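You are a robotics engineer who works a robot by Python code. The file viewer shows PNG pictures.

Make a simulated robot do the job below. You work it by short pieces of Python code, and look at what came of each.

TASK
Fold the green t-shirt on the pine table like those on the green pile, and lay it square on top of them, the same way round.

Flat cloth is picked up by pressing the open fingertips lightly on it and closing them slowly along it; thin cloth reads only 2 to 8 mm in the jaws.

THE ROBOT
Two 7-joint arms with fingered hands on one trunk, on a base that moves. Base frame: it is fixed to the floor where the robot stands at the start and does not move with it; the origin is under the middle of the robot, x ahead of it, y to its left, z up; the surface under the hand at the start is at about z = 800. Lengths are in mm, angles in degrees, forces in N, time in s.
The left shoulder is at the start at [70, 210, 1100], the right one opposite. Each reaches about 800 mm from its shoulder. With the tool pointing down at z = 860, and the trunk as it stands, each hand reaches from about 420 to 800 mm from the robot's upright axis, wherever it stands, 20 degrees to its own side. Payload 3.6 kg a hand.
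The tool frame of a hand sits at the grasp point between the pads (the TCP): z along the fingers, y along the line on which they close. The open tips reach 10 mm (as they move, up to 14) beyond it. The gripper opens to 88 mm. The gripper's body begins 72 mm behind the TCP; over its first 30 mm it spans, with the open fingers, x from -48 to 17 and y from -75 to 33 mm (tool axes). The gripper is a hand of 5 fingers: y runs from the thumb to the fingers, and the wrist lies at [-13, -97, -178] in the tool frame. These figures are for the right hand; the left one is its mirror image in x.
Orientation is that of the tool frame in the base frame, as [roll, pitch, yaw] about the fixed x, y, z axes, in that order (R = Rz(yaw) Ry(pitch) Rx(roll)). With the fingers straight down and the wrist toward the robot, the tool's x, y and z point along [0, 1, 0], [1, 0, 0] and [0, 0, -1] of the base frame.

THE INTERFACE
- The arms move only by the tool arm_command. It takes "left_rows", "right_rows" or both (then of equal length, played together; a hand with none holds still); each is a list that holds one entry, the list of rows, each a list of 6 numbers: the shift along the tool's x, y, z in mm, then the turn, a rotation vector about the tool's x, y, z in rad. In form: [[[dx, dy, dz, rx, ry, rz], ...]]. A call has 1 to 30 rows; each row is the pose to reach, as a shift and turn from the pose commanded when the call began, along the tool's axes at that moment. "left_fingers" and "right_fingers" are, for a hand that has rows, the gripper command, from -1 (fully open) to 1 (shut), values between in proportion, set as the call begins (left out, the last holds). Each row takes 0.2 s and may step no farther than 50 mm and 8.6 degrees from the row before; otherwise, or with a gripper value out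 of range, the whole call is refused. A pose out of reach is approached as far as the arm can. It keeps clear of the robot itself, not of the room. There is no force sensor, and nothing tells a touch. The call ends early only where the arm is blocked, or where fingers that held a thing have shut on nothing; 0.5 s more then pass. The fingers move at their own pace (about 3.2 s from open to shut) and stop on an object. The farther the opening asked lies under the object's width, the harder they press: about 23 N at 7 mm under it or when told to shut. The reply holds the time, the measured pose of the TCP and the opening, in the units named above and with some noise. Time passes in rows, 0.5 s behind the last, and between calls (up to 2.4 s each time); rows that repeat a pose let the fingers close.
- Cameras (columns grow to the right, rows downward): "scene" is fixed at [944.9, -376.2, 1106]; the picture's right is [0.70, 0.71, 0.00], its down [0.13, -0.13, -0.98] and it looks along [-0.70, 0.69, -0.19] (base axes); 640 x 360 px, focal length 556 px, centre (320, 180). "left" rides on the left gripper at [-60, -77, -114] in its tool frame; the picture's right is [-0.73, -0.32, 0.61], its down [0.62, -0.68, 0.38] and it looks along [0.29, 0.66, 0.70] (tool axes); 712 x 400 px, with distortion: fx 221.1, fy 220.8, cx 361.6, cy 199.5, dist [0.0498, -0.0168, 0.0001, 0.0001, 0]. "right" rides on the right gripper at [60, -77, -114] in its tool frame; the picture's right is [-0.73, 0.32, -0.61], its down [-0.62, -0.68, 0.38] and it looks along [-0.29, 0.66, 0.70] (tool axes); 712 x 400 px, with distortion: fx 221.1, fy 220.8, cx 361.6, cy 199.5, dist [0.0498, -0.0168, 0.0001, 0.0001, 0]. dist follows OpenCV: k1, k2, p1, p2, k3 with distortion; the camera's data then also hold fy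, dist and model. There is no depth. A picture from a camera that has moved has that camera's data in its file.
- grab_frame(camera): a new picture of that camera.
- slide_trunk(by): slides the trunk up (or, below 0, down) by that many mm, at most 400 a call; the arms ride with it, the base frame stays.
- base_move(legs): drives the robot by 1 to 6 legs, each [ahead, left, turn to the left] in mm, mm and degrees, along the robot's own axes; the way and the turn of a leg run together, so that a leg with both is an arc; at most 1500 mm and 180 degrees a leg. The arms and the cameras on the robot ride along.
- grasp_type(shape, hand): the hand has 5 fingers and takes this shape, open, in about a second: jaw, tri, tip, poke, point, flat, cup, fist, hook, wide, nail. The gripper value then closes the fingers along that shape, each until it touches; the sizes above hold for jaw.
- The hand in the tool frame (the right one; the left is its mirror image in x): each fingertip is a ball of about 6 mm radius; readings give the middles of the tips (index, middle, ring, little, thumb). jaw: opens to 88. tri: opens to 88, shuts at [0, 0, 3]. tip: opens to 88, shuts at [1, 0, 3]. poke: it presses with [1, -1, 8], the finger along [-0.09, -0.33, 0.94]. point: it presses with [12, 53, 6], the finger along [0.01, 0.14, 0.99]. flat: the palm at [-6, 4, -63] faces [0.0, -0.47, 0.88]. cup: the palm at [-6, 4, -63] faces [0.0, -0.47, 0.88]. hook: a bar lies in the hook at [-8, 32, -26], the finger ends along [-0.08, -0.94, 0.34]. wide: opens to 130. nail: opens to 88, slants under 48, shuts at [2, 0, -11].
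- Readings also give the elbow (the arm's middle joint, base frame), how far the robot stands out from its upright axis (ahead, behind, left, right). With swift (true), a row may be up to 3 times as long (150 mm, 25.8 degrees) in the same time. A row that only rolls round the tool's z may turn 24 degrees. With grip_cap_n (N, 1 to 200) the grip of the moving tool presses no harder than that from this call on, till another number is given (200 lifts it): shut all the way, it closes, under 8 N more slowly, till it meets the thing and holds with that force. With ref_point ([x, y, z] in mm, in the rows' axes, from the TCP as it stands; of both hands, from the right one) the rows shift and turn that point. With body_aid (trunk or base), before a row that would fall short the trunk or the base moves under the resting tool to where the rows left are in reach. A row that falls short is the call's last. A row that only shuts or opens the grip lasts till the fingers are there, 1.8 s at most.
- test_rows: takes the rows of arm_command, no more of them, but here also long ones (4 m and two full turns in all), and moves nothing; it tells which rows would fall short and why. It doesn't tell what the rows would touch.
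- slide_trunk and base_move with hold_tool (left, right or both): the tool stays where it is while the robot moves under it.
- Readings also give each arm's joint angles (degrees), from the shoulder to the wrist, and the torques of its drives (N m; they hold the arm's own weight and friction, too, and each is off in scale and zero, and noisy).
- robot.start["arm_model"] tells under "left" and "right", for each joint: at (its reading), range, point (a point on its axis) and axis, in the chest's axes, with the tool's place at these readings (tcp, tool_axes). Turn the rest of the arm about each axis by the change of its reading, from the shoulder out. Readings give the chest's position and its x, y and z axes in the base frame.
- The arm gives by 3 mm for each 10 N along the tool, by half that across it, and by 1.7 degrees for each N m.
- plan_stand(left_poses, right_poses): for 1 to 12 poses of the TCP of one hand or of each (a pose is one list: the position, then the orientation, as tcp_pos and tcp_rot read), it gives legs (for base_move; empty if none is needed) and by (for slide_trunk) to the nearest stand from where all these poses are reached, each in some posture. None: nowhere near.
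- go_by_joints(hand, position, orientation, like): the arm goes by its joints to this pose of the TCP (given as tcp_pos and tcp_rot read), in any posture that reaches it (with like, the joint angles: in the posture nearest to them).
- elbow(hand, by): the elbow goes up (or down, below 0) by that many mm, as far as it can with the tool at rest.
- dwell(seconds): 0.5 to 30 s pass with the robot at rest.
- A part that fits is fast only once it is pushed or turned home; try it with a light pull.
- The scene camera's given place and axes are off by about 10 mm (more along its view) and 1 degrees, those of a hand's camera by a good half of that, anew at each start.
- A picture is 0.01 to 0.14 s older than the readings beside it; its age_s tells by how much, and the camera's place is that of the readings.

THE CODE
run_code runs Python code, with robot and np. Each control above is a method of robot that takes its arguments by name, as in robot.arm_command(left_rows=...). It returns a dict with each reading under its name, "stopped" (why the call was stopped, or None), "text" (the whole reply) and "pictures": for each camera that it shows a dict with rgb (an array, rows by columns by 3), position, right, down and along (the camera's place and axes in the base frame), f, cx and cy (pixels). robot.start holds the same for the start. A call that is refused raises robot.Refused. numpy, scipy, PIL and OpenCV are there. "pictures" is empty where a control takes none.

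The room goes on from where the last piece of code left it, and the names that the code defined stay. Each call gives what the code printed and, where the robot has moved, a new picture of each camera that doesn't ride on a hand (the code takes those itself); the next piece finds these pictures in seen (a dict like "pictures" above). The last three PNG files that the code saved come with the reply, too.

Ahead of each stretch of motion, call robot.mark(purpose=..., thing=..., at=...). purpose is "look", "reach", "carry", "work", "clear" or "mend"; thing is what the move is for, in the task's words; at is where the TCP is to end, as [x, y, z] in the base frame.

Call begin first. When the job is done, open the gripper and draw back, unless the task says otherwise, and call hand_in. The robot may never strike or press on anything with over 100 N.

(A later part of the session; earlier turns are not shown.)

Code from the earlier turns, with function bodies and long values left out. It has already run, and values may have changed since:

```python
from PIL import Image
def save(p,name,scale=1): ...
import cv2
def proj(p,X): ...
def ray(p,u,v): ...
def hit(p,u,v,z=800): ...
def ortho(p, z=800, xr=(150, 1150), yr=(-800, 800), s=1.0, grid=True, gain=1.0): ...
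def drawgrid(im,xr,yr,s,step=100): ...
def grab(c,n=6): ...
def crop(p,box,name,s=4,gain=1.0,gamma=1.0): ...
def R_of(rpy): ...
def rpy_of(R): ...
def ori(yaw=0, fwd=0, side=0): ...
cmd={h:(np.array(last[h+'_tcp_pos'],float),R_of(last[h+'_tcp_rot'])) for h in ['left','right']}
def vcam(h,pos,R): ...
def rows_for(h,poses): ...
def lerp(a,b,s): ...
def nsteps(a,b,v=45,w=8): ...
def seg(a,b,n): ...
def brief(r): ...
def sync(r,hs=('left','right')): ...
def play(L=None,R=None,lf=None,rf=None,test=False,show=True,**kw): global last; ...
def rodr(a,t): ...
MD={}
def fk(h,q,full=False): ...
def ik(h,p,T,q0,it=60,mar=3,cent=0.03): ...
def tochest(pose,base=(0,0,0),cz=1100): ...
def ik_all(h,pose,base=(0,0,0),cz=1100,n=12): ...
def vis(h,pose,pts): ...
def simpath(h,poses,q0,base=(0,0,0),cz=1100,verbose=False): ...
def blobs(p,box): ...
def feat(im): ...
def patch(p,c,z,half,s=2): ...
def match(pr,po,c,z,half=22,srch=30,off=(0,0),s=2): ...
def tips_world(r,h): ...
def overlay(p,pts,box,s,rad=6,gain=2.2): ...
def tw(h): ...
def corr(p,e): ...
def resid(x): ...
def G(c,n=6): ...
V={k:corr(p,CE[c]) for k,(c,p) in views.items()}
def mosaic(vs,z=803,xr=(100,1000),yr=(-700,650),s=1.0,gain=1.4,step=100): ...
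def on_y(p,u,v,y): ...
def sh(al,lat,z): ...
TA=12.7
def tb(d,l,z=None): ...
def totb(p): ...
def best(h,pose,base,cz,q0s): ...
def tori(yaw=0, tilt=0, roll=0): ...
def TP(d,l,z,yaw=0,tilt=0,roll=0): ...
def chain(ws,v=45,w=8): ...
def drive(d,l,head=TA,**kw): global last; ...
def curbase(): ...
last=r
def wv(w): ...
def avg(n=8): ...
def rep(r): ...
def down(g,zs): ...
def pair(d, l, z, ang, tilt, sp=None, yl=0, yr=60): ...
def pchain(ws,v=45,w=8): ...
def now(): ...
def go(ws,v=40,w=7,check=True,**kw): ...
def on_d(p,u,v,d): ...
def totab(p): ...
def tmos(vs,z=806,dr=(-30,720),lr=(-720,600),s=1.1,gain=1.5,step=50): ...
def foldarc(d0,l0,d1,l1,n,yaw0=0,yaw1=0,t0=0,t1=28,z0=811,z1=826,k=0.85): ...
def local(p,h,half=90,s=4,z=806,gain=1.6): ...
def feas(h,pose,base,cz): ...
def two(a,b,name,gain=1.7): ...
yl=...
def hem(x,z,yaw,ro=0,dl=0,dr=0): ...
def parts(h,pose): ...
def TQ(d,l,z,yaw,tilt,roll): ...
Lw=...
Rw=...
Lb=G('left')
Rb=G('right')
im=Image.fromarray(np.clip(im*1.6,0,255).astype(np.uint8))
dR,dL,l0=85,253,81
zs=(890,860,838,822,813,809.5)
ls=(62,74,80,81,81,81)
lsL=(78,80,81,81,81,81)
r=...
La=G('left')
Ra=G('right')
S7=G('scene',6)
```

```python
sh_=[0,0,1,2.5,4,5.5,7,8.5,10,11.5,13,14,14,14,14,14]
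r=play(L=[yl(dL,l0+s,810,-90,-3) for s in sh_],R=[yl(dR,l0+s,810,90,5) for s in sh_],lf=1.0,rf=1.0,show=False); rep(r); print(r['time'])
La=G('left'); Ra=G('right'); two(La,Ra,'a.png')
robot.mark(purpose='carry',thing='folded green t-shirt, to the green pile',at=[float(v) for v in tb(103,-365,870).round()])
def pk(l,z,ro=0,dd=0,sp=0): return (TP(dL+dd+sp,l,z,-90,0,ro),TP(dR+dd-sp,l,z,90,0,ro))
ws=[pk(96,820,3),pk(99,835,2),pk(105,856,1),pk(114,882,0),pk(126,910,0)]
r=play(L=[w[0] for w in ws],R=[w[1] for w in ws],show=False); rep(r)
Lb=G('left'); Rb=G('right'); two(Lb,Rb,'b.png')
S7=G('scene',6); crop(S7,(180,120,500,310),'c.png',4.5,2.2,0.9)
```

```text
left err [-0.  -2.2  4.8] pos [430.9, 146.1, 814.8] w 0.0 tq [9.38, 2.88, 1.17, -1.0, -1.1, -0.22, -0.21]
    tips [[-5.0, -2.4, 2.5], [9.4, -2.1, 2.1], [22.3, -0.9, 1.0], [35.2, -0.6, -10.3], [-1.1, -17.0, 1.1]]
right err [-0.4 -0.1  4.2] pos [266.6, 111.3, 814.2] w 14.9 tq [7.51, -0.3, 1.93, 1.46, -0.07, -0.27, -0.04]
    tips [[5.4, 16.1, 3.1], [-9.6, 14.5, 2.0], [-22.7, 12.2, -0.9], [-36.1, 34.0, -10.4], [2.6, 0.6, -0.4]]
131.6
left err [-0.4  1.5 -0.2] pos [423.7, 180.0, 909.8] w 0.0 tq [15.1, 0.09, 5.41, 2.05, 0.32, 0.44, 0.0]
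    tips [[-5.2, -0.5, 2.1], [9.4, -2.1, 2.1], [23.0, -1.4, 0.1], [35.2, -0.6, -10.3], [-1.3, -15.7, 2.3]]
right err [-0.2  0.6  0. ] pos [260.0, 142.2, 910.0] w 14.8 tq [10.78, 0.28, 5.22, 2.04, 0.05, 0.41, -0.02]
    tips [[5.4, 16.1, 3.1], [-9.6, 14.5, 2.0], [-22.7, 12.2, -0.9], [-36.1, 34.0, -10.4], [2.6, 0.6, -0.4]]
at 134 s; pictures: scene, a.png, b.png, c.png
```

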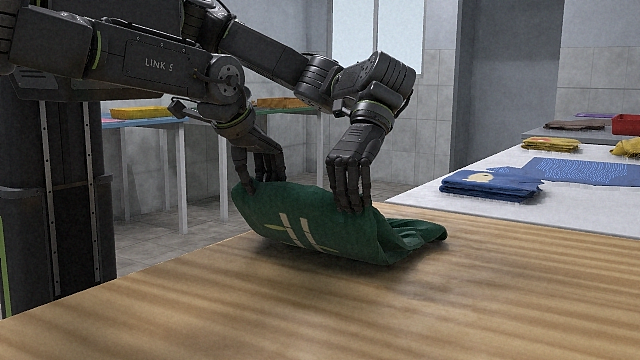

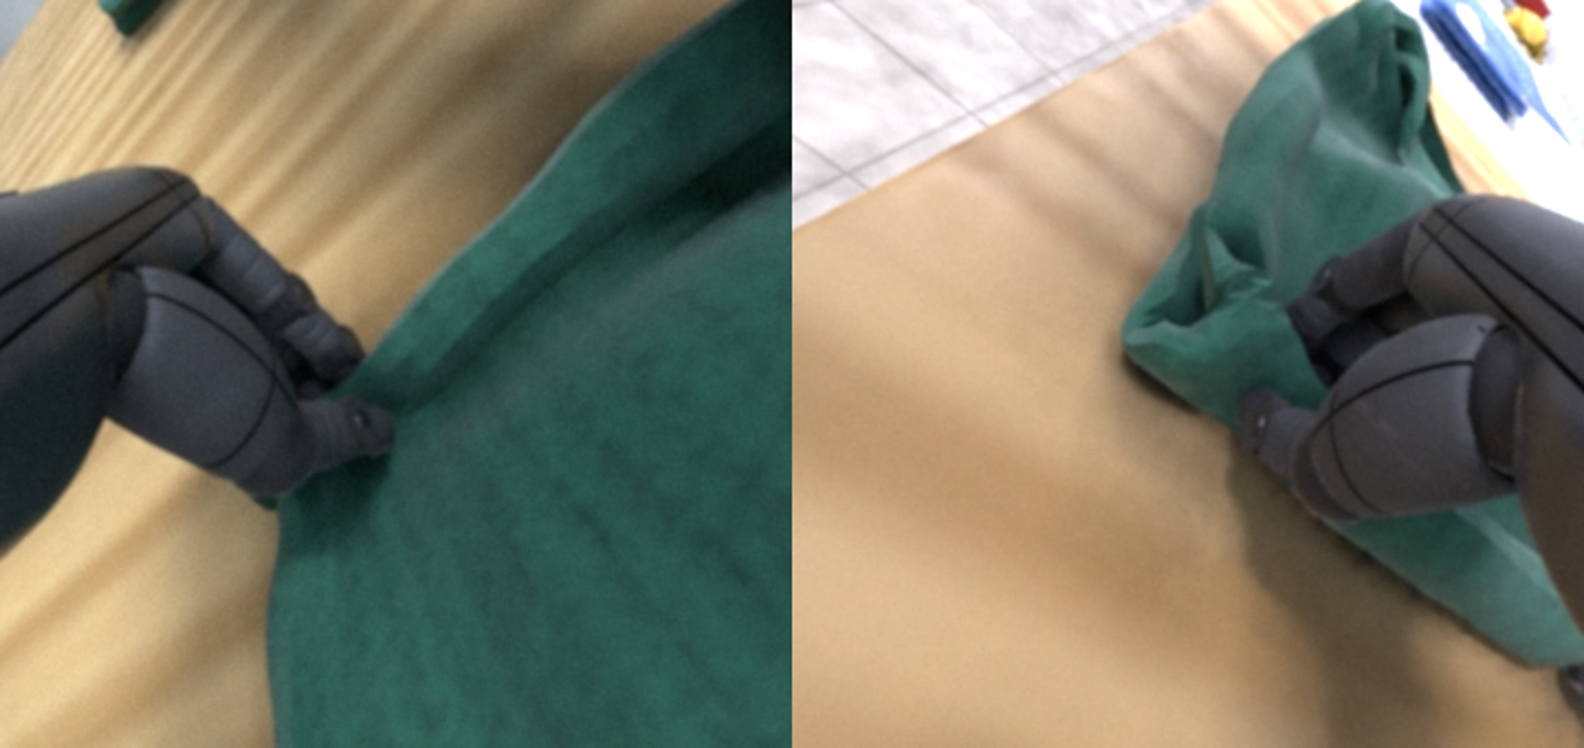

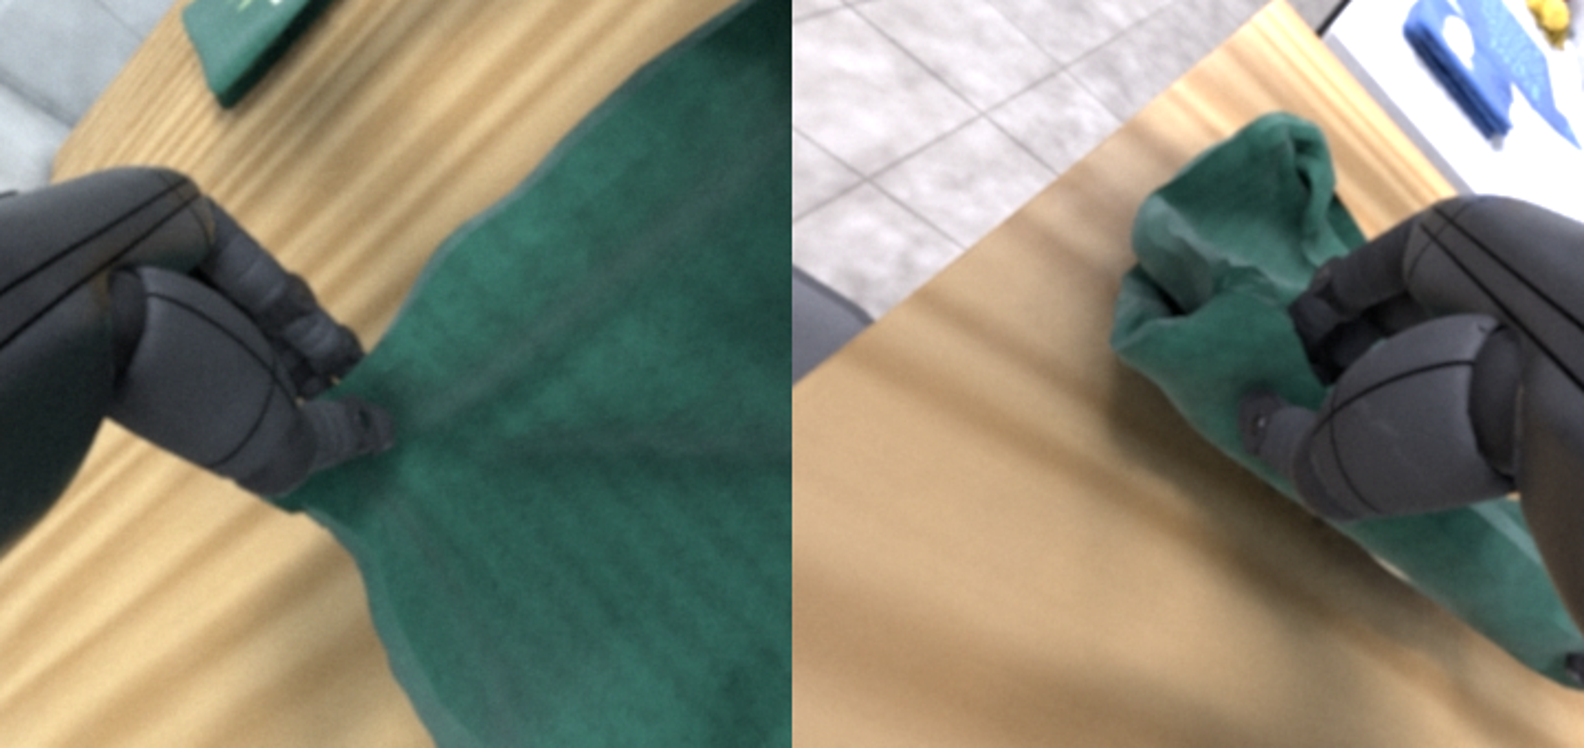

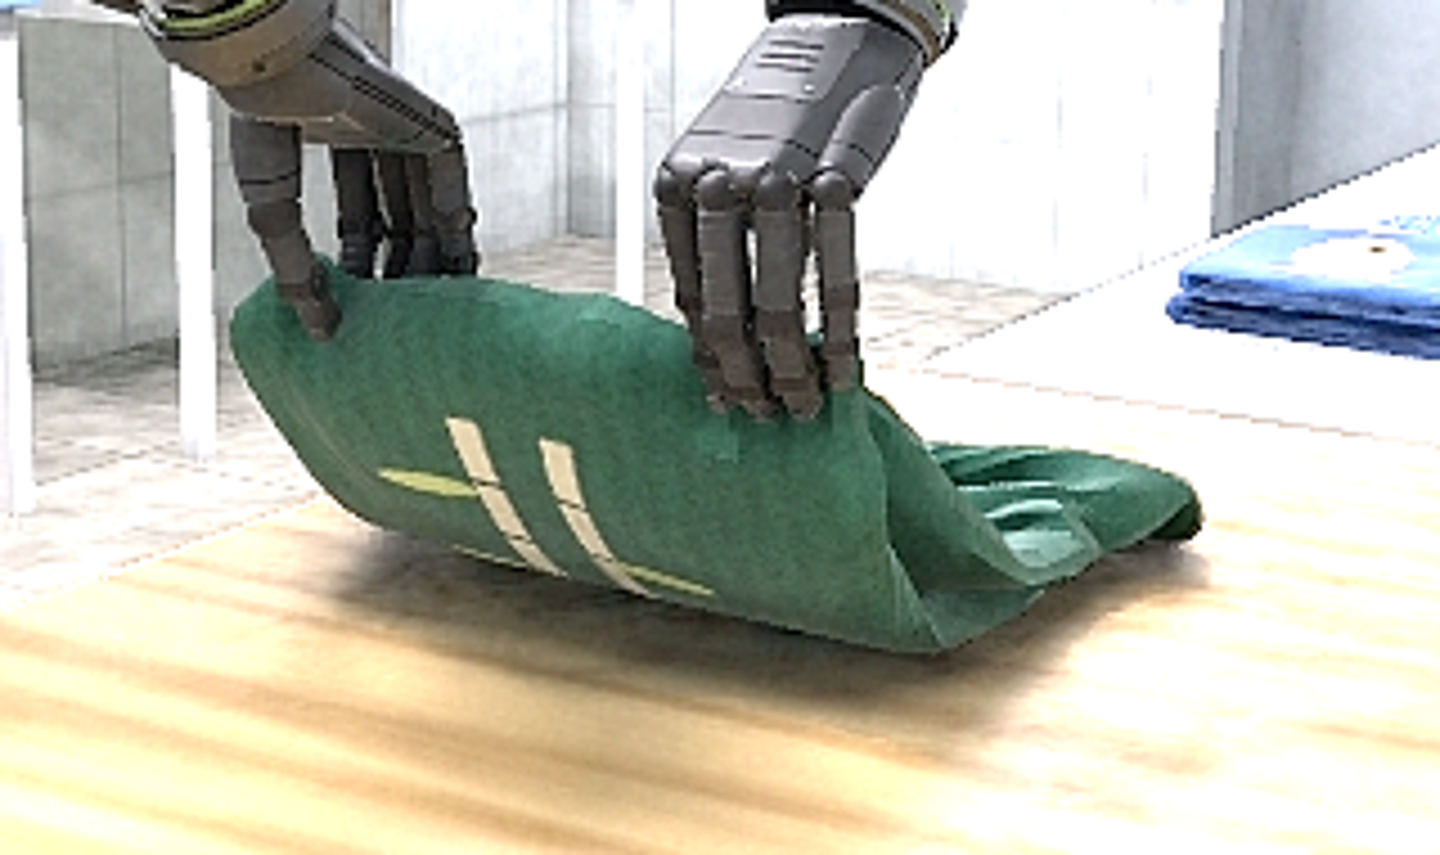

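```python
def pk2(l,z,ro=0,dd=0,sp=0): return (TP(dL+dd+sp,l,z,-90,0,ro),TP(dR+dd-sp,l,z,90,0,ro))
b,cz=curbase(); print(totb(b))
for cz2 in (1260,1300):
  for dd0 in (-296,-276):
    for l0b in (-500,-540):
        base=(*tb(dd0,l0b),TA); out=[]
        ws=[pk2(-680,1205,0,18),pk2(-640,1150,-5,18),pk2(-500,1000,-18,18),pk2(-400,900,-28,18),pk2(-365,868,-30,18)]
        for i,h in enumerate(['left','right']):
            e,q0=best(h,ws[0][i],base,cz2,[last[h+'_joint angles']])
            w,Q=simpath(h,chain([x[i] for x in ws],25,5),q0,base,cz2)
            mg=np.minimum(Q-MD[h]['rng'][:,0],MD[h]['rng'][:,1]-Q).min(0)
            out.append((h,round(e),round(w),mg.round().astype(int).tolist()))
        print(cz2,dd0,l0b,out)
```

```text
[-295.71180312   93.80612718]
1260 -296 -500 [('left', 3, 0, [72, 11, 67, 25, 34, 2, 62]), ('right', 0, 0, [66, 13, 39, 24, 40, 8, 135])]
1260 -296 -540 [('left', 0, 6, [74, 21, 55, 22, 2, 2, 54]), ('right', 0, 0, [66, 4, 40, 25, 43, 12, 142])]
1260 -276 -500 [('left', 0, 0, [74, 16, 69, 41, 40, 6, 69]), ('right', 0, 0, [66, 13, 38, 19, 40, 9, 138])]
1260 -276 -540 [('left', 0, 0, [74, 25, 68, 35, 33, 2, 63]), ('right', 0, 0, [66, 5, 39, 20, 43, 12, 144])]
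1300 -296 -500 [('left', 0, 14, [80, 12, 55, 11, 2, 2, 50]), ('right', 0, 0, [71, 11, 40, 23, 45, 12, 134])]
1300 -296 -540 [('left', 0, 22, [80, 22, 54, 15, 2, 2, 50]), ('right', 0, 0, [71, 2, 41, 23, 47, 15, 141])]
1300 -276 -500 [('left', 0, 0, [81, 17, 71, 18, 29, 2, 55]), ('right', 0, 0, [71, 12, 39, 18, 45, 13, 136])]
1300 -276 -540 [('left', 0, 8, [80, 26, 56, 19, 2, 2, 49]), ('right', 0, 0, [71, 4, 40, 19, 48, 16, 143])]
at 134 s; pictures: none, as the robot has not moved
```

```python
r=go([pk2(150,970,0,5),pk2(172,1050,0,12),pk2(180,1122,0,18)],v=30)
if r:
    r=robot.slide_trunk(by=78); last=r; brief(r); sync(r)
    S7=G('scene',3); crop(S7,(160,0,480,300),'a.png',3.6,2.2,0.9)
    Lb=G('left',3); Rb=G('right',3)
    im=np.vstack([Lb['rgb'],Rb['rgb']]); im=Image.fromarray(np.clip(im*1.6,0,255).astype(np.uint8)); im.resize((int(712*1.5),1200),Image.BICUBIC).save('c.png')
```

```text
t 137.0 stopped None
  left [429.4, 235.8, 1121.4] [179.8, 0.0, 12.7] w 0.0 q [100.8, 32.5, -89.8, 73.3, 125.3, -73.7, -50.9] elbow [149.0, 444.0, 1255.0]
  right [265.0, 199.3, 1121.6] [179.8, -0.1, -167.3] w 14.8 q [99.7, 21.9, -82.9, 107.3, 103.9, -60.2, -3.5] elbow [315.0, -183.0, 1257.0]
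  base [-104.1, 26.5, 12.8] chest [-99.1, 27.9, 1203.4]
t 138.6 stopped None
  left [429.6, 236.6, 1198.7] [179.8, 0.0, 12.7] w 0.0 q [101.2, 32.6, -90.5, 73.5, 125.8, -73.4, -51.2] elbow [149.0, 444.0, 1334.0]
  right [266.0, 199.6, 1198.8] [179.8, -0.1, -167.3] w 14.8 q [99.5, 21.9, -82.8, 107.2, 103.8, -60.3, -3.6] elbow [315.0, -183.0, 1334.0]
  base [-104.1, 26.5, 12.8] chest [-98.6, 28.1, 1281.2]
at 139 s; pictures: scene, a.png, c.png
```

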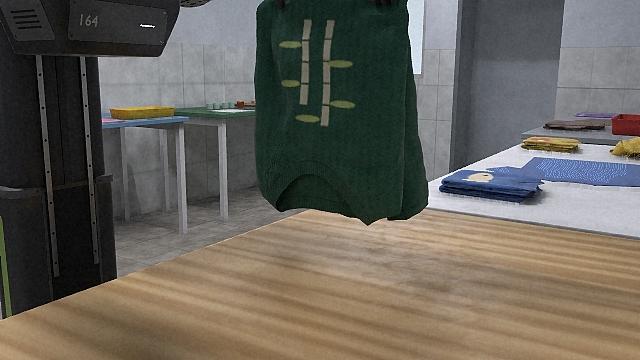

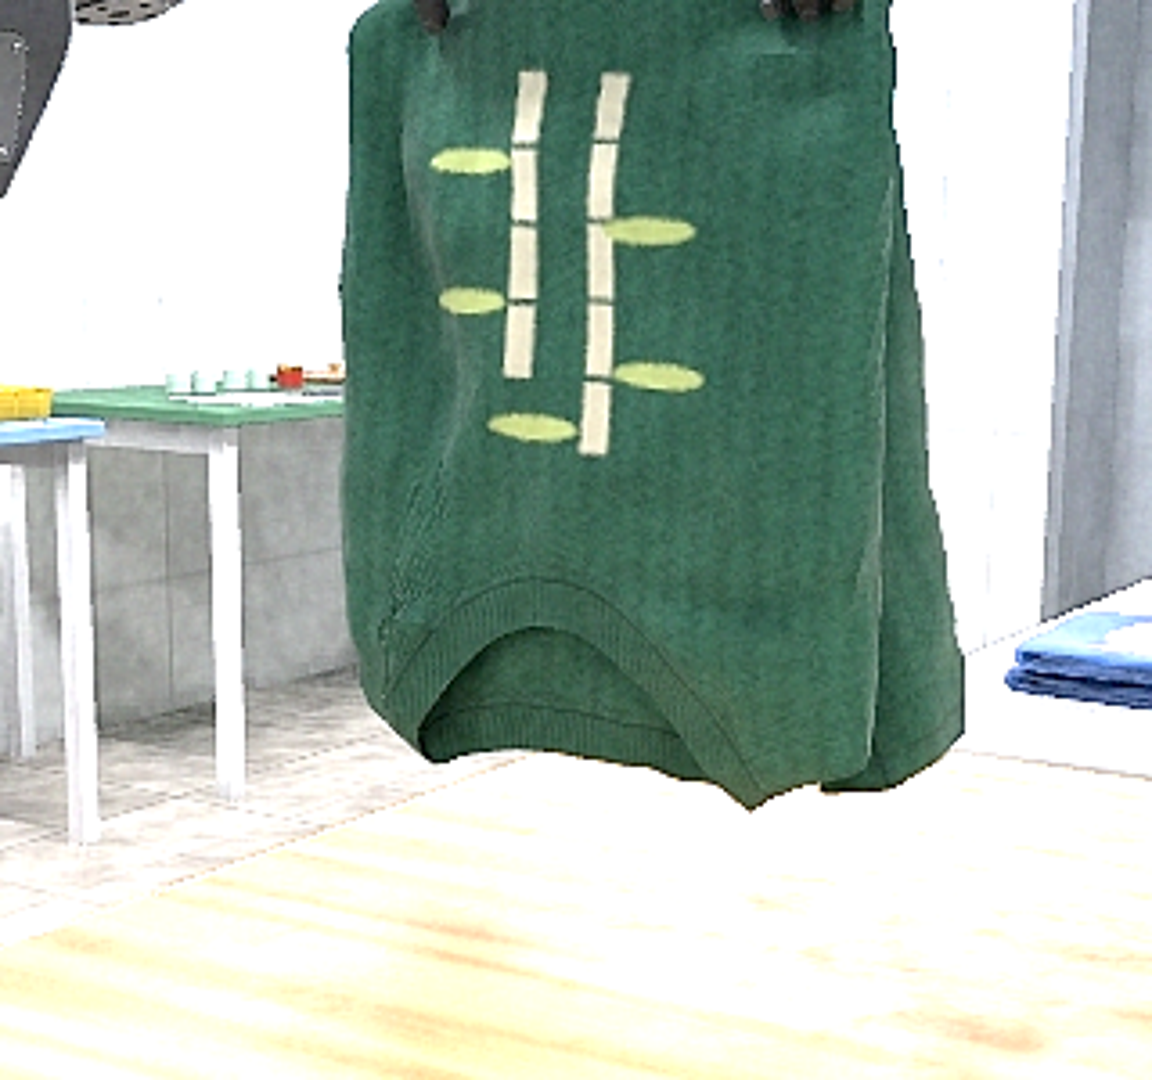

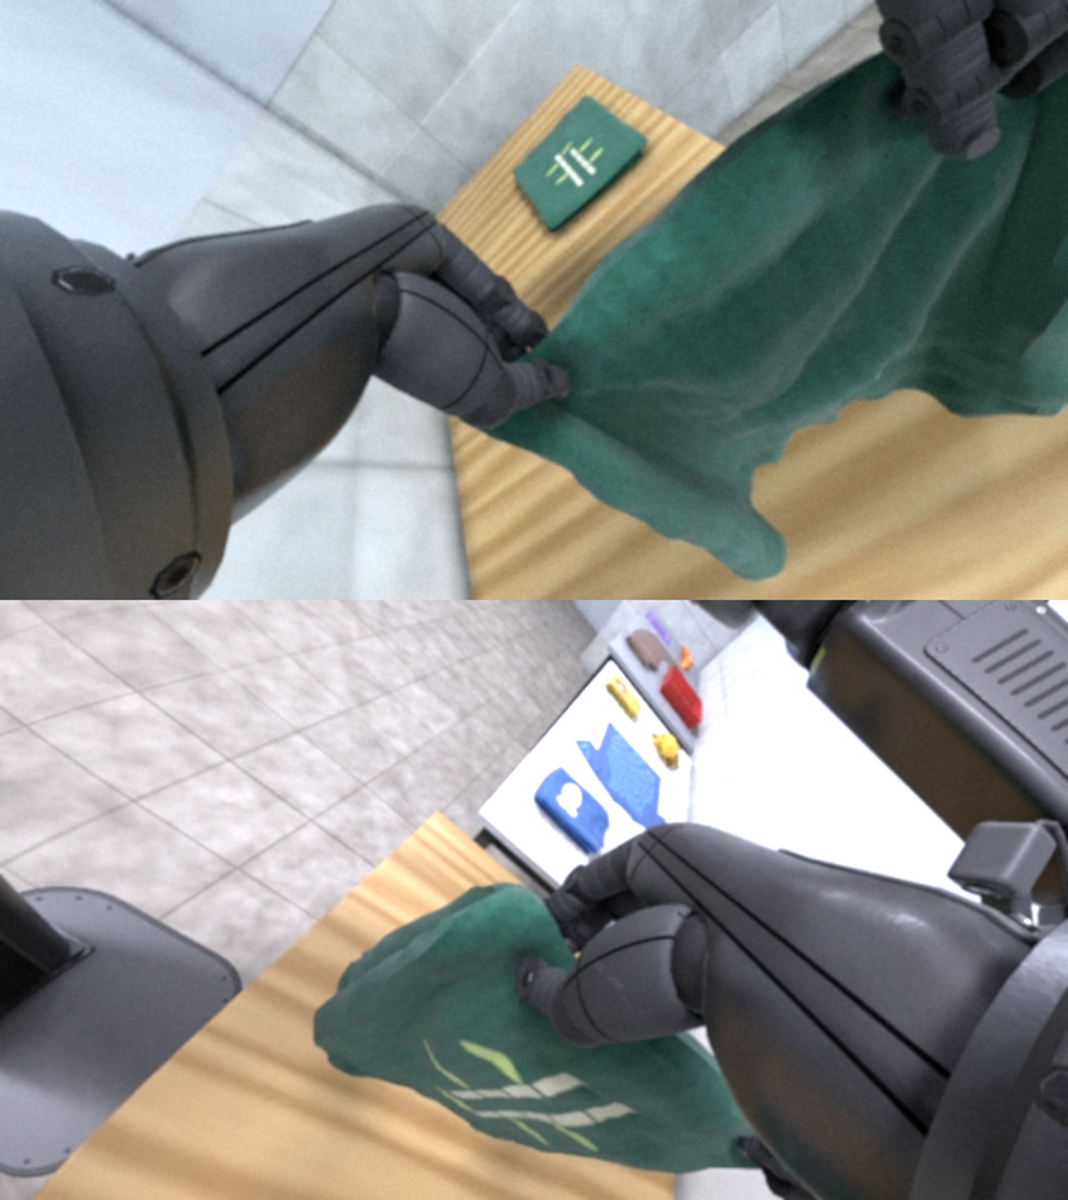

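```python
S8=G('scene',6)
def vert(p,l,dr=(0,420),zr=(800,1260),s=2.0,gain=2.0):
    ds=np.arange(dr[0],dr[1],1/s); zs=np.arange(zr[1],zr[0],-1/s); D,Z=np.meshgrid(ds,zs)
    uv=np.nan_to_num(proj(totab(p),np.stack([D,np.full_like(D,l),Z],-1)),nan=-100).astype(np.float32)
    im=np.clip(cv2.remap(p['rgb'],uv[...,0],uv[...,1],cv2.INTER_CUBIC)*gain,0,255).astype(np.uint8); ov=im.copy()
    for d in range(dr[0],dr[1],20): cv2.line(ov,(int((d-dr[0])*s),0),(int((d-dr[0])*s),2000),(255,255,0),1)
    for z in range(zr[0],zr[1],20): cv2.line(ov,(0,int((zr[1]-z)*s)),(2000,int((zr[1]-z)*s)),(255,255,0),1)
    im=cv2.addWeighted(im,.75,ov,.25,0)
    for d in range(dr[0],dr[1],40): cv2.putText(im,str(d),(int((d-dr[0])*s),14),0,0.45,(255,0,0),1)
    for z in range(zr[0],zr[1],20): cv2.putText(im,str(z),(0,int((zr[1]-z)*s)),0,0.45,(255,0,0),1)
    return im
Image.fromarray(np.hstack([vert(S8,175),vert(Rb,170)])).save('a.png')
print(totb(cmd['left'][0]),totb(cmd['right'][0]))
Image.fromarray(np.hstack([tmos([dict(V['R2'],cam='right')],z=833,dr=(10,370),lr=(-720,-310),s=2.0,step=20),tmos([Lb],z=833,dr=(10,370),lr=(-720,-310),s=2.0,step=20)])).save('b.png')
```

```text
[271.12067052 181.4340156 ] [103.38890957 181.30607651]
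at 139 s; pictures: a.png, b.png
```

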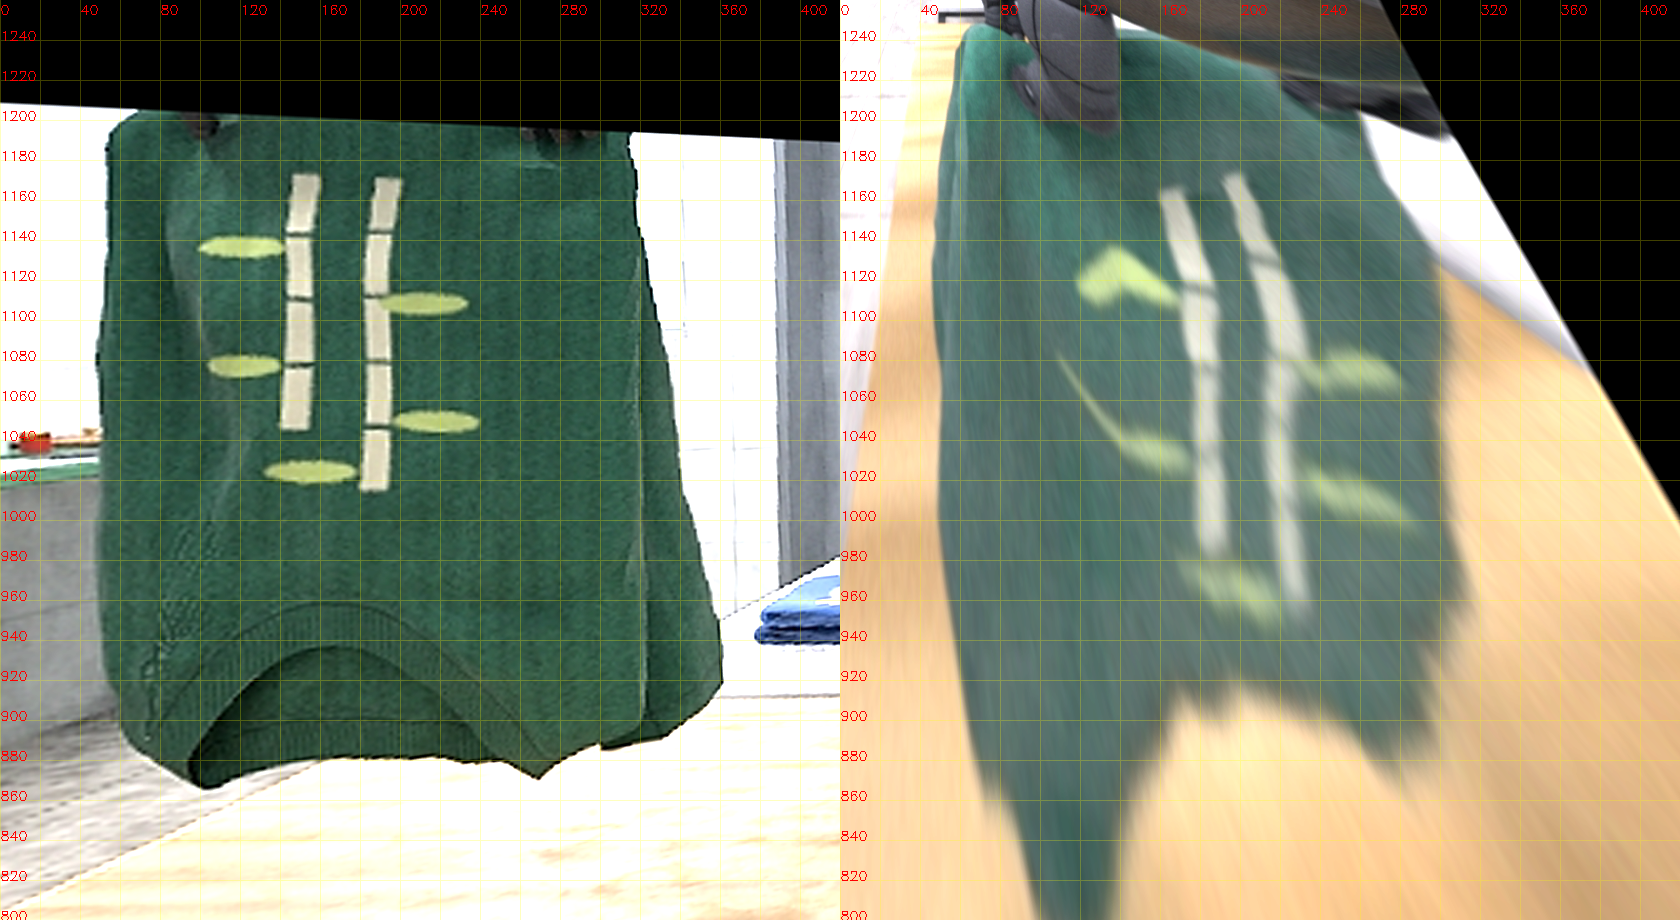

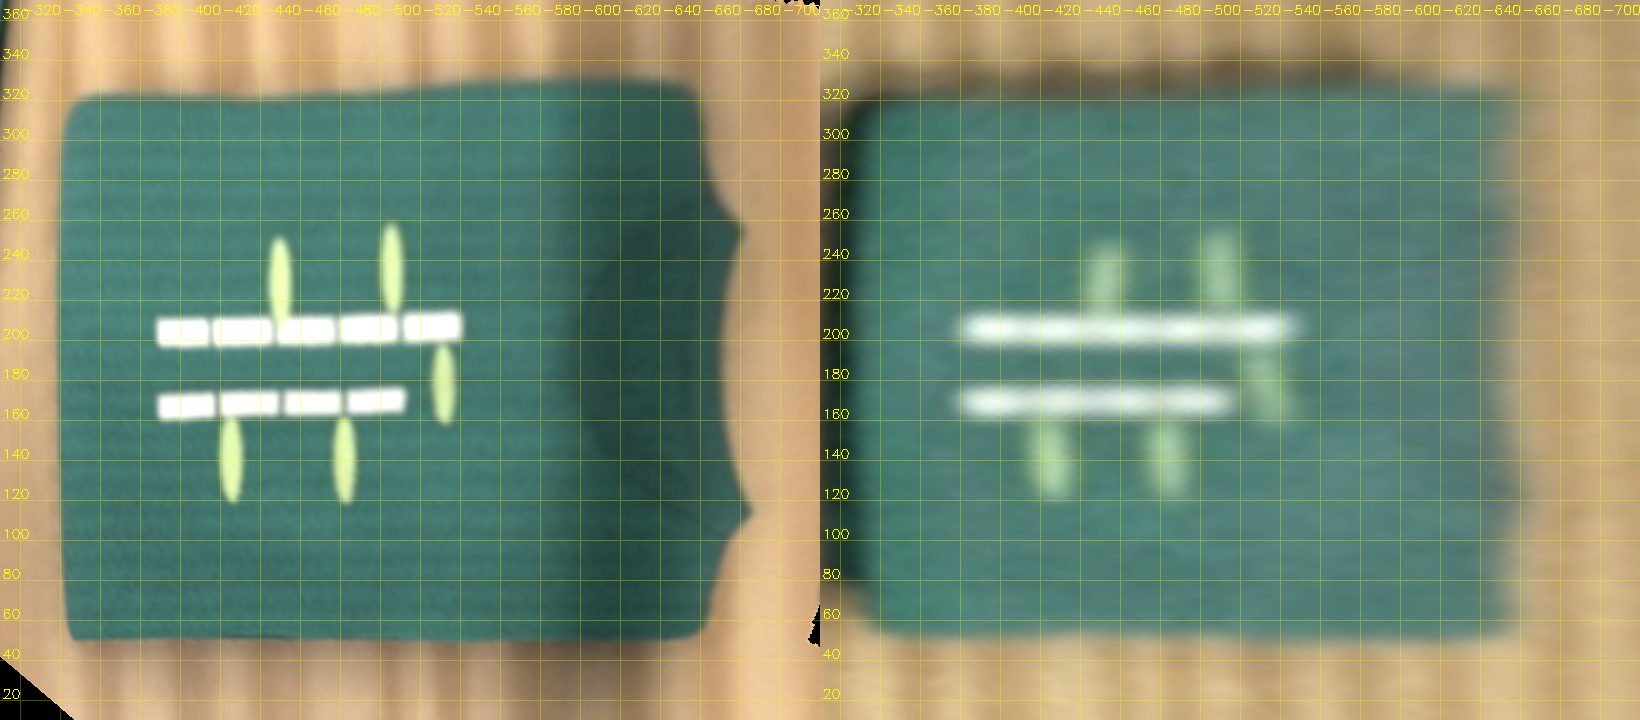

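```python
robot.mark(purpose='carry',thing='folded green t-shirt, to the green pile',at=[float(v) for v in tb(105,-365,870).round()])
r=drive(-284,-520)
print(totb(cmd['left'][0]),totb(cmd['right'][0]))
lay=[pk2(-660,1148,-4,20),pk2(-587,1098,-9,20),pk2(-522,1048,-14,20),pk2(-467,998,-19,20),pk2(-419,948,-24,20),pk2(-382,898,-28,20),pk2(-366,872,-30,20)]
top=pk2(-722,1188,0,20)
L_,R_=pchain([now(),top]+lay,45); print(len(L_)); t=play(L=L_,R=R_,test=True)
Lb=G('left',3); Rb=G('right',3)
im=np.vstack([Lb['rgb'],Rb['rgb']]); im=Image.fromarray(np.clip(im*1.6,0,255).astype(np.uint8)); im.resize((int(712*1.5),1200),Image.BICUBIC).save('c.png')
```

```text
t 143.5 stopped None
  left [576.5, -371.6, 1199.2] [179.8, 0.0, 11.8] w 0.0 q [101.2, 32.6, -90.5, 73.5, 125.8, -73.4, -51.1] elbow [299.0, -159.0, 1335.0]
  right [412.0, -406.2, 1199.4] [179.9, -0.1, -168.1] w 14.8 q [99.6, 21.8, -82.8, 107.2, 103.9, -60.5, -3.5] elbow [456.0, -789.0, 1334.0]
  base [42.5, -575.0, 11.6] chest [45.3, -572.1, 1281.2]
  base in table frame [-284.9 -525.2]
[ 280.71623354 -444.18150145] [ 112.63412239 -441.77029605]
20
every row is in reach
left fingertips at the last pose, as now bent (base frame): [[547.0, -298.0, 870.0], [561.0, -294.0, 868.0], [574.0, -291.0, 872.0], [586.0, -283.0, 882.0], [548.0, -284.0, 862.0]]
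right fingertips at the last pose, as now bent (base frame): [[381.0, -323.0, 862.0], [394.0, -320.0, 863.0], [408.0, -318.0, 867.0], [416.0, -293.0, 864.0], [386.0, -333.0, 873.0]]
at 144 s; pictures: scene, c.png
```

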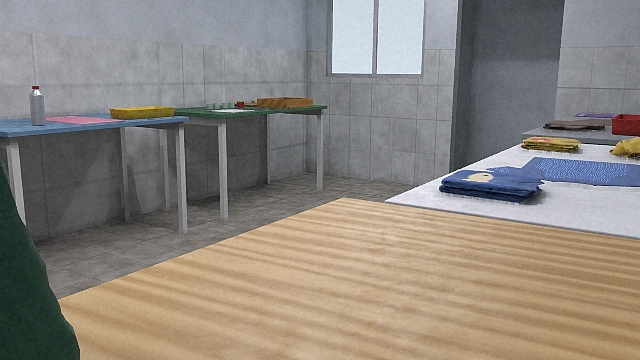

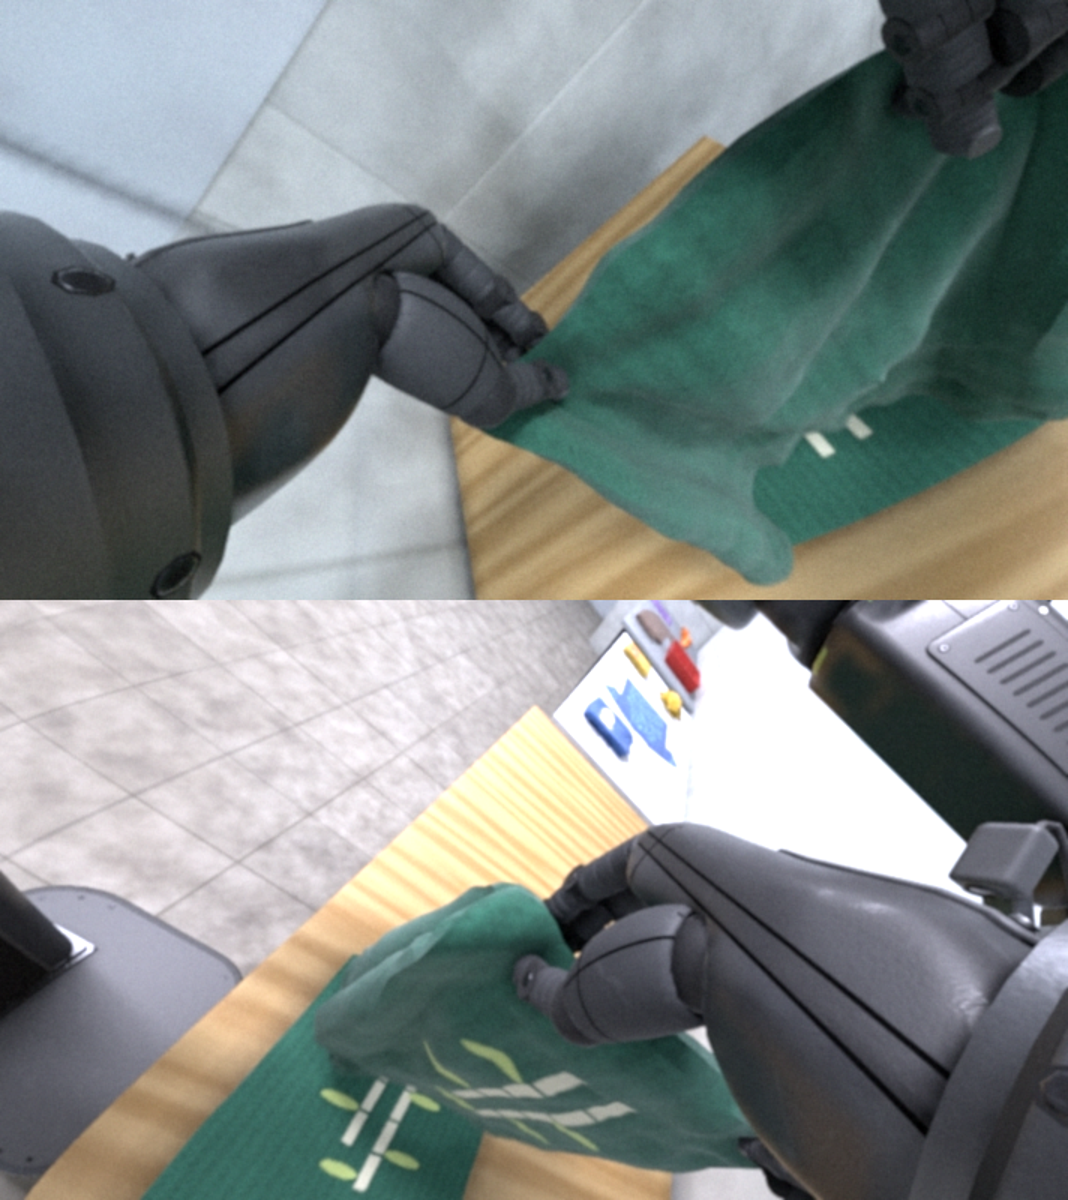

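```python
a_=now(); n=12
ss=[0.5-0.5*np.cos(np.pi*(i+1)/n) for i in range(n)]
top=pk2(-722,1192,0,20)
r=play(L=[lerp(a_[0],top[0],s) for s in ss],R=[lerp(a_[1],top[1],s) for s in ss])
Lb=G('left',2); Rb=G('right',2)
im=np.vstack([Lb['rgb'],Rb['rgb']]); im=Image.fromarray(np.clip(im*1.6,0,255).astype(np.uint8)); im.resize((int(712*1.5),1200),Image.BICUBIC).save('c.png')
Image.fromarray(tmos([Lb],z=833,dr=(10,370),lr=(-760,-310),s=2.0,step=20)).save('b.png')
```

```text
t 148.8 stopped None
  left [629.6, -643.3, 1192.3] [179.9, -0.2, 12.6] w 0.0 q [100.4, -14.7, -90.0, 33.3, 122.6, -68.9, -44.3] elbow [366.0, -397.0, 1333.0]
  right [466.0, -681.4, 1192.9] [179.9, -0.1, -167.2] w 14.8 q [90.4, 69.5, -72.6, 119.0, 122.3, -76.5, -39.6] elbow [342.0, -1008.0, 1291.0]
  base [42.5, -575.0, 11.6] chest [45.4, -574.2, 1280.9]
at 149 s; pictures: scene, c.png, b.png
```

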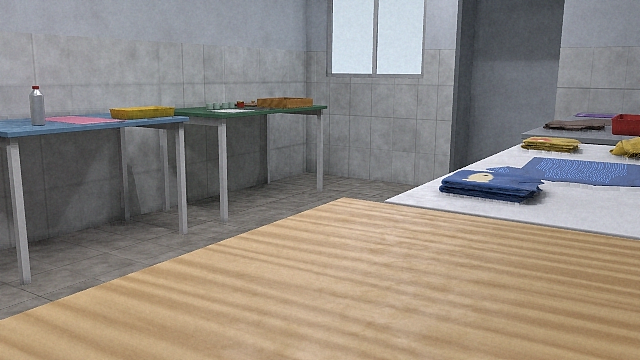

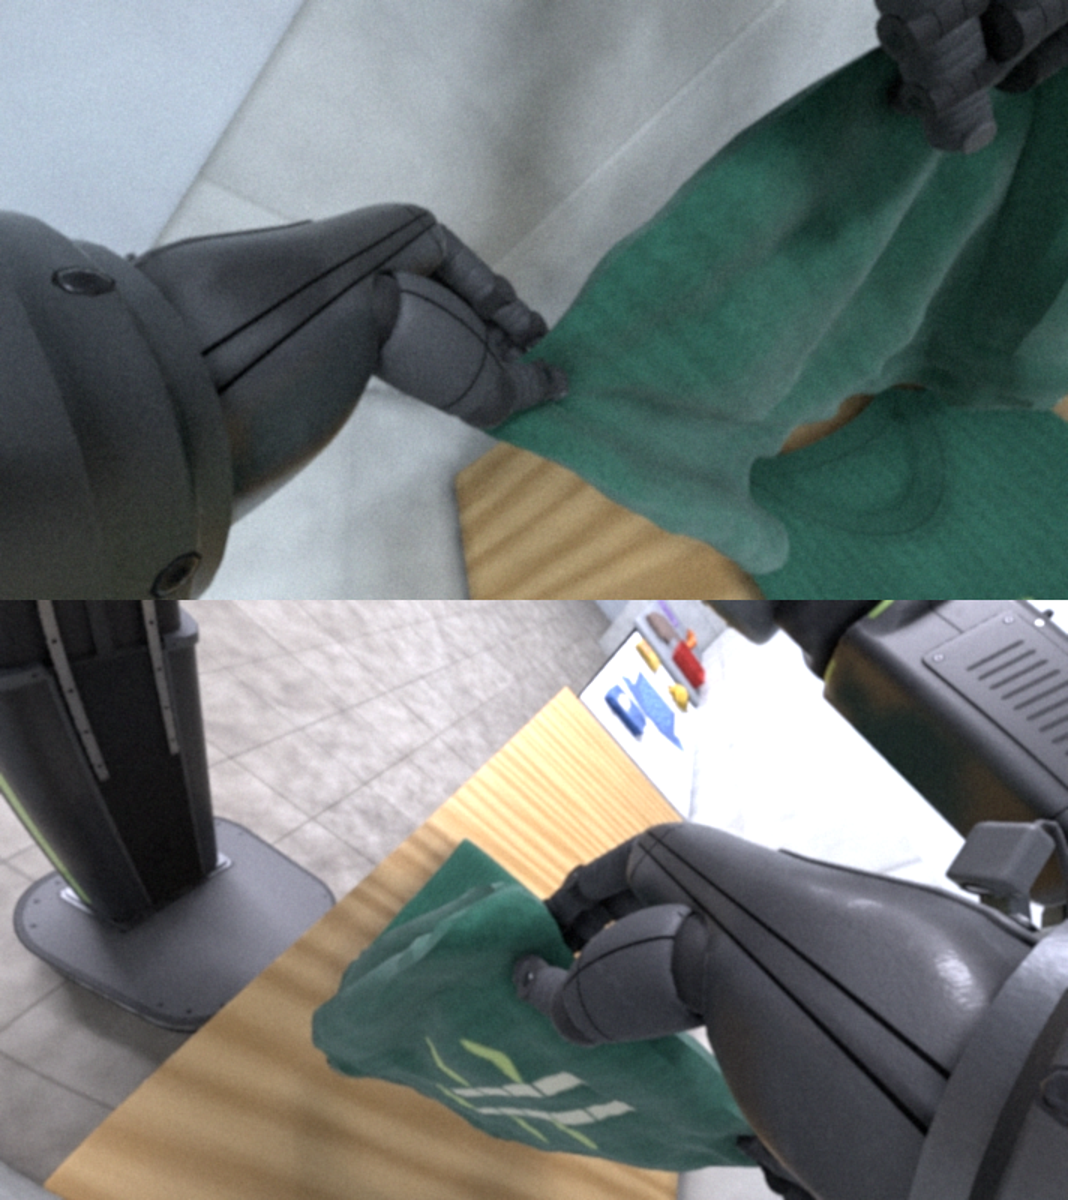

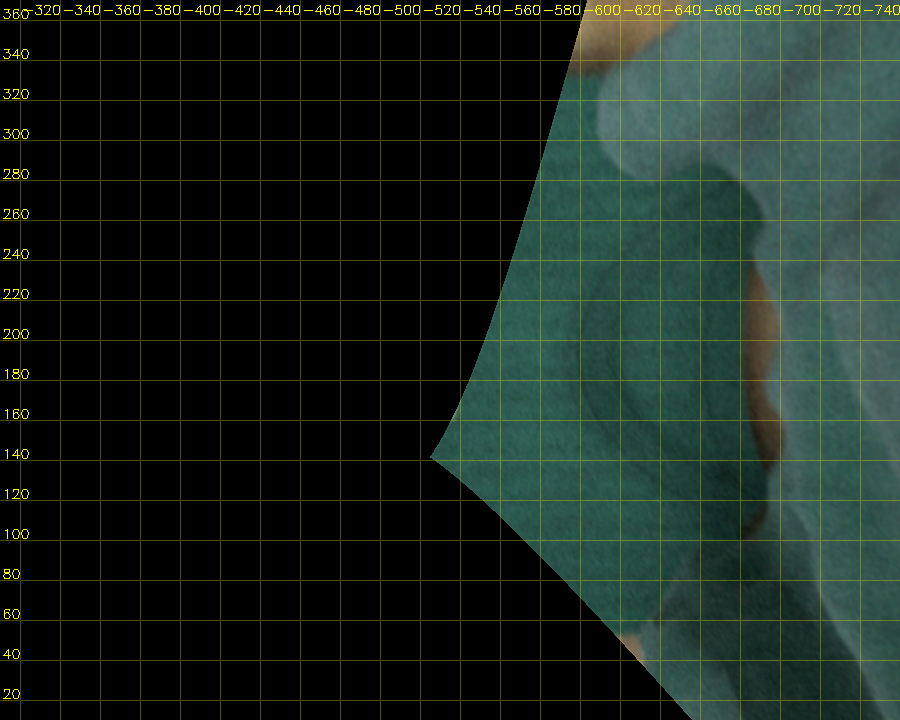

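```python
lay=[pk2(-702,1168,-2,20),pk2(-660,1146,-4,20),pk2(-587,1098,-9,20),pk2(-522,1048,-14,20),pk2(-467,998,-19,20),pk2(-419,948,-24,20),pk2(-390,910,-27,20)]
r=go(lay,v=24)
if r:
    rep(r)
    Lb=G('left',4); Rb=G('right',4)
    crop(Lb,(0,0,712,400),'a.png',2,1.7); crop(Rb,(0,0,712,400),'b.png',2,1.7)
```

```text
t 155.1 stopped None
  left [557.5, -319.5, 909.7] [153.1, 0.3, 12.7] w 0.0 q [56.2, 33.5, -74.1, 50.4, 139.9, -66.4, -101.9] elbow [260.0, -162.0, 1137.0]
  right [393.7, -357.2, 910.5] [-153.0, 0.0, -167.3] w 14.2 q [71.4, -5.7, -100.0, 77.7, 73.8, -68.5, -4.1] elbow [420.0, -647.0, 1180.0]
  base [42.5, -575.0, 11.6] chest [44.8, -570.9, 1281.3]
left err [ 0.4  0.9 -0.3] pos [557.5, -319.5, 909.7] w 0.0 tq [15.02, 2.41, 4.78, 0.78, 0.65, -0.03, -0.03]
    tips [[-5.1, -1.1, 2.7], [10.5, -0.4, 4.4], [23.0, -1.0, 0.6], [35.2, -0.6, -10.3], [-1.4, -15.1, 2.3]]
right err [0.5 0.2 0.5] pos [393.7, -357.2, 910.5] w 14.2 tq [12.13, -2.23, 5.08, 1.85, 0.05, 0.03, -0.01]
    tips [[5.4, 16.1, 3.1], [-9.6, 14.5, 2.0], [-22.8, 10.8, -1.1], [-36.1, 34.0, -10.4], [2.6, 0.6, -0.4]]
at 155 s; pictures: scene, a.png, b.png
```

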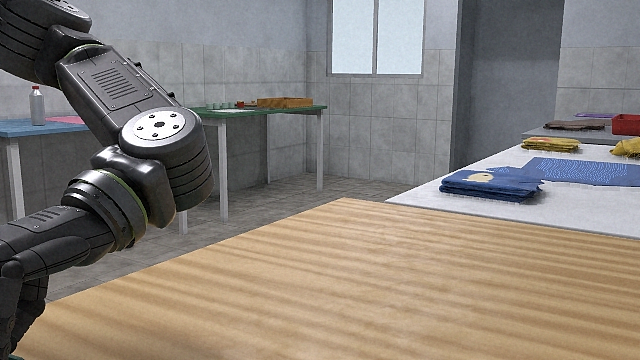

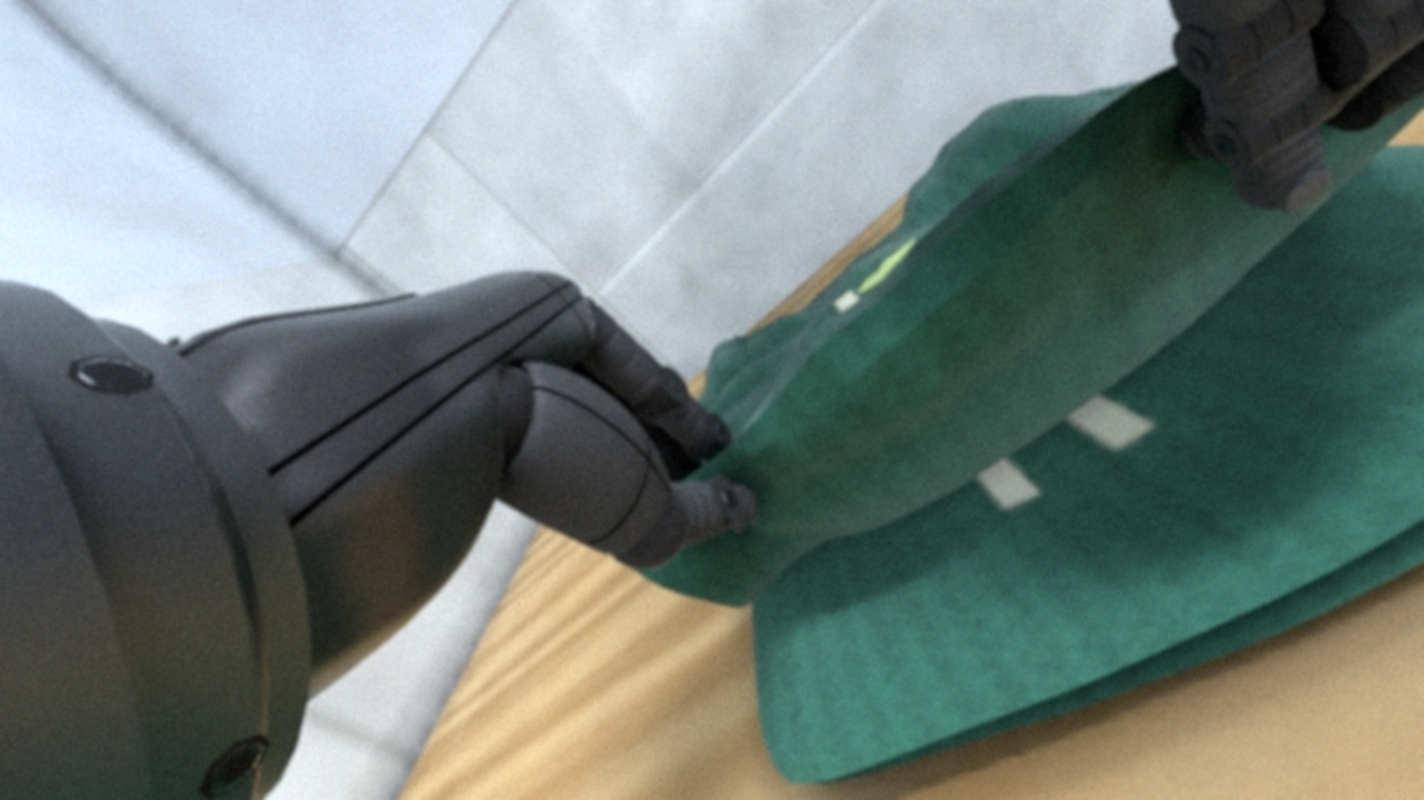

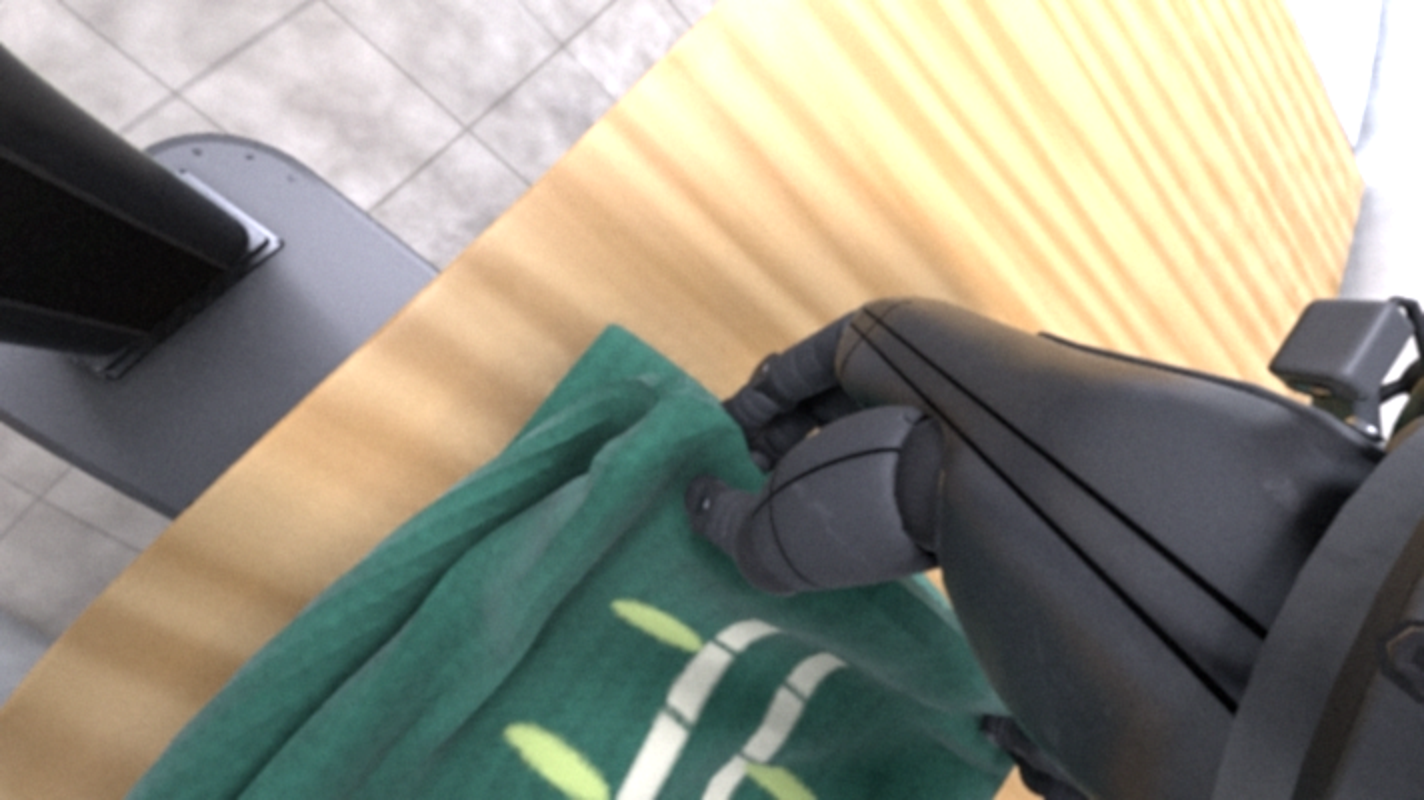

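```python
def tort(p,z,dr,lr,s,gain=1.7,step=20): return drawgrid(ortho(totab(p),z,dr,lr,s,False,gain),dr,lr,s,step)
Image.fromarray(np.hstack([tort(Rb,835,(0,380),(-600,-300),2.4),tort(Rb,860,(0,380),(-600,-300),2.4)])).save('a.png')
Image.fromarray(np.hstack([tort(Lb,830,(0,380),(-600,-300),2.4),tort(Lb,870,(0,380),(-760,-460),2.4)])).save('b.png')
```

```text
at 155 s; pictures: a.png, b.png
```

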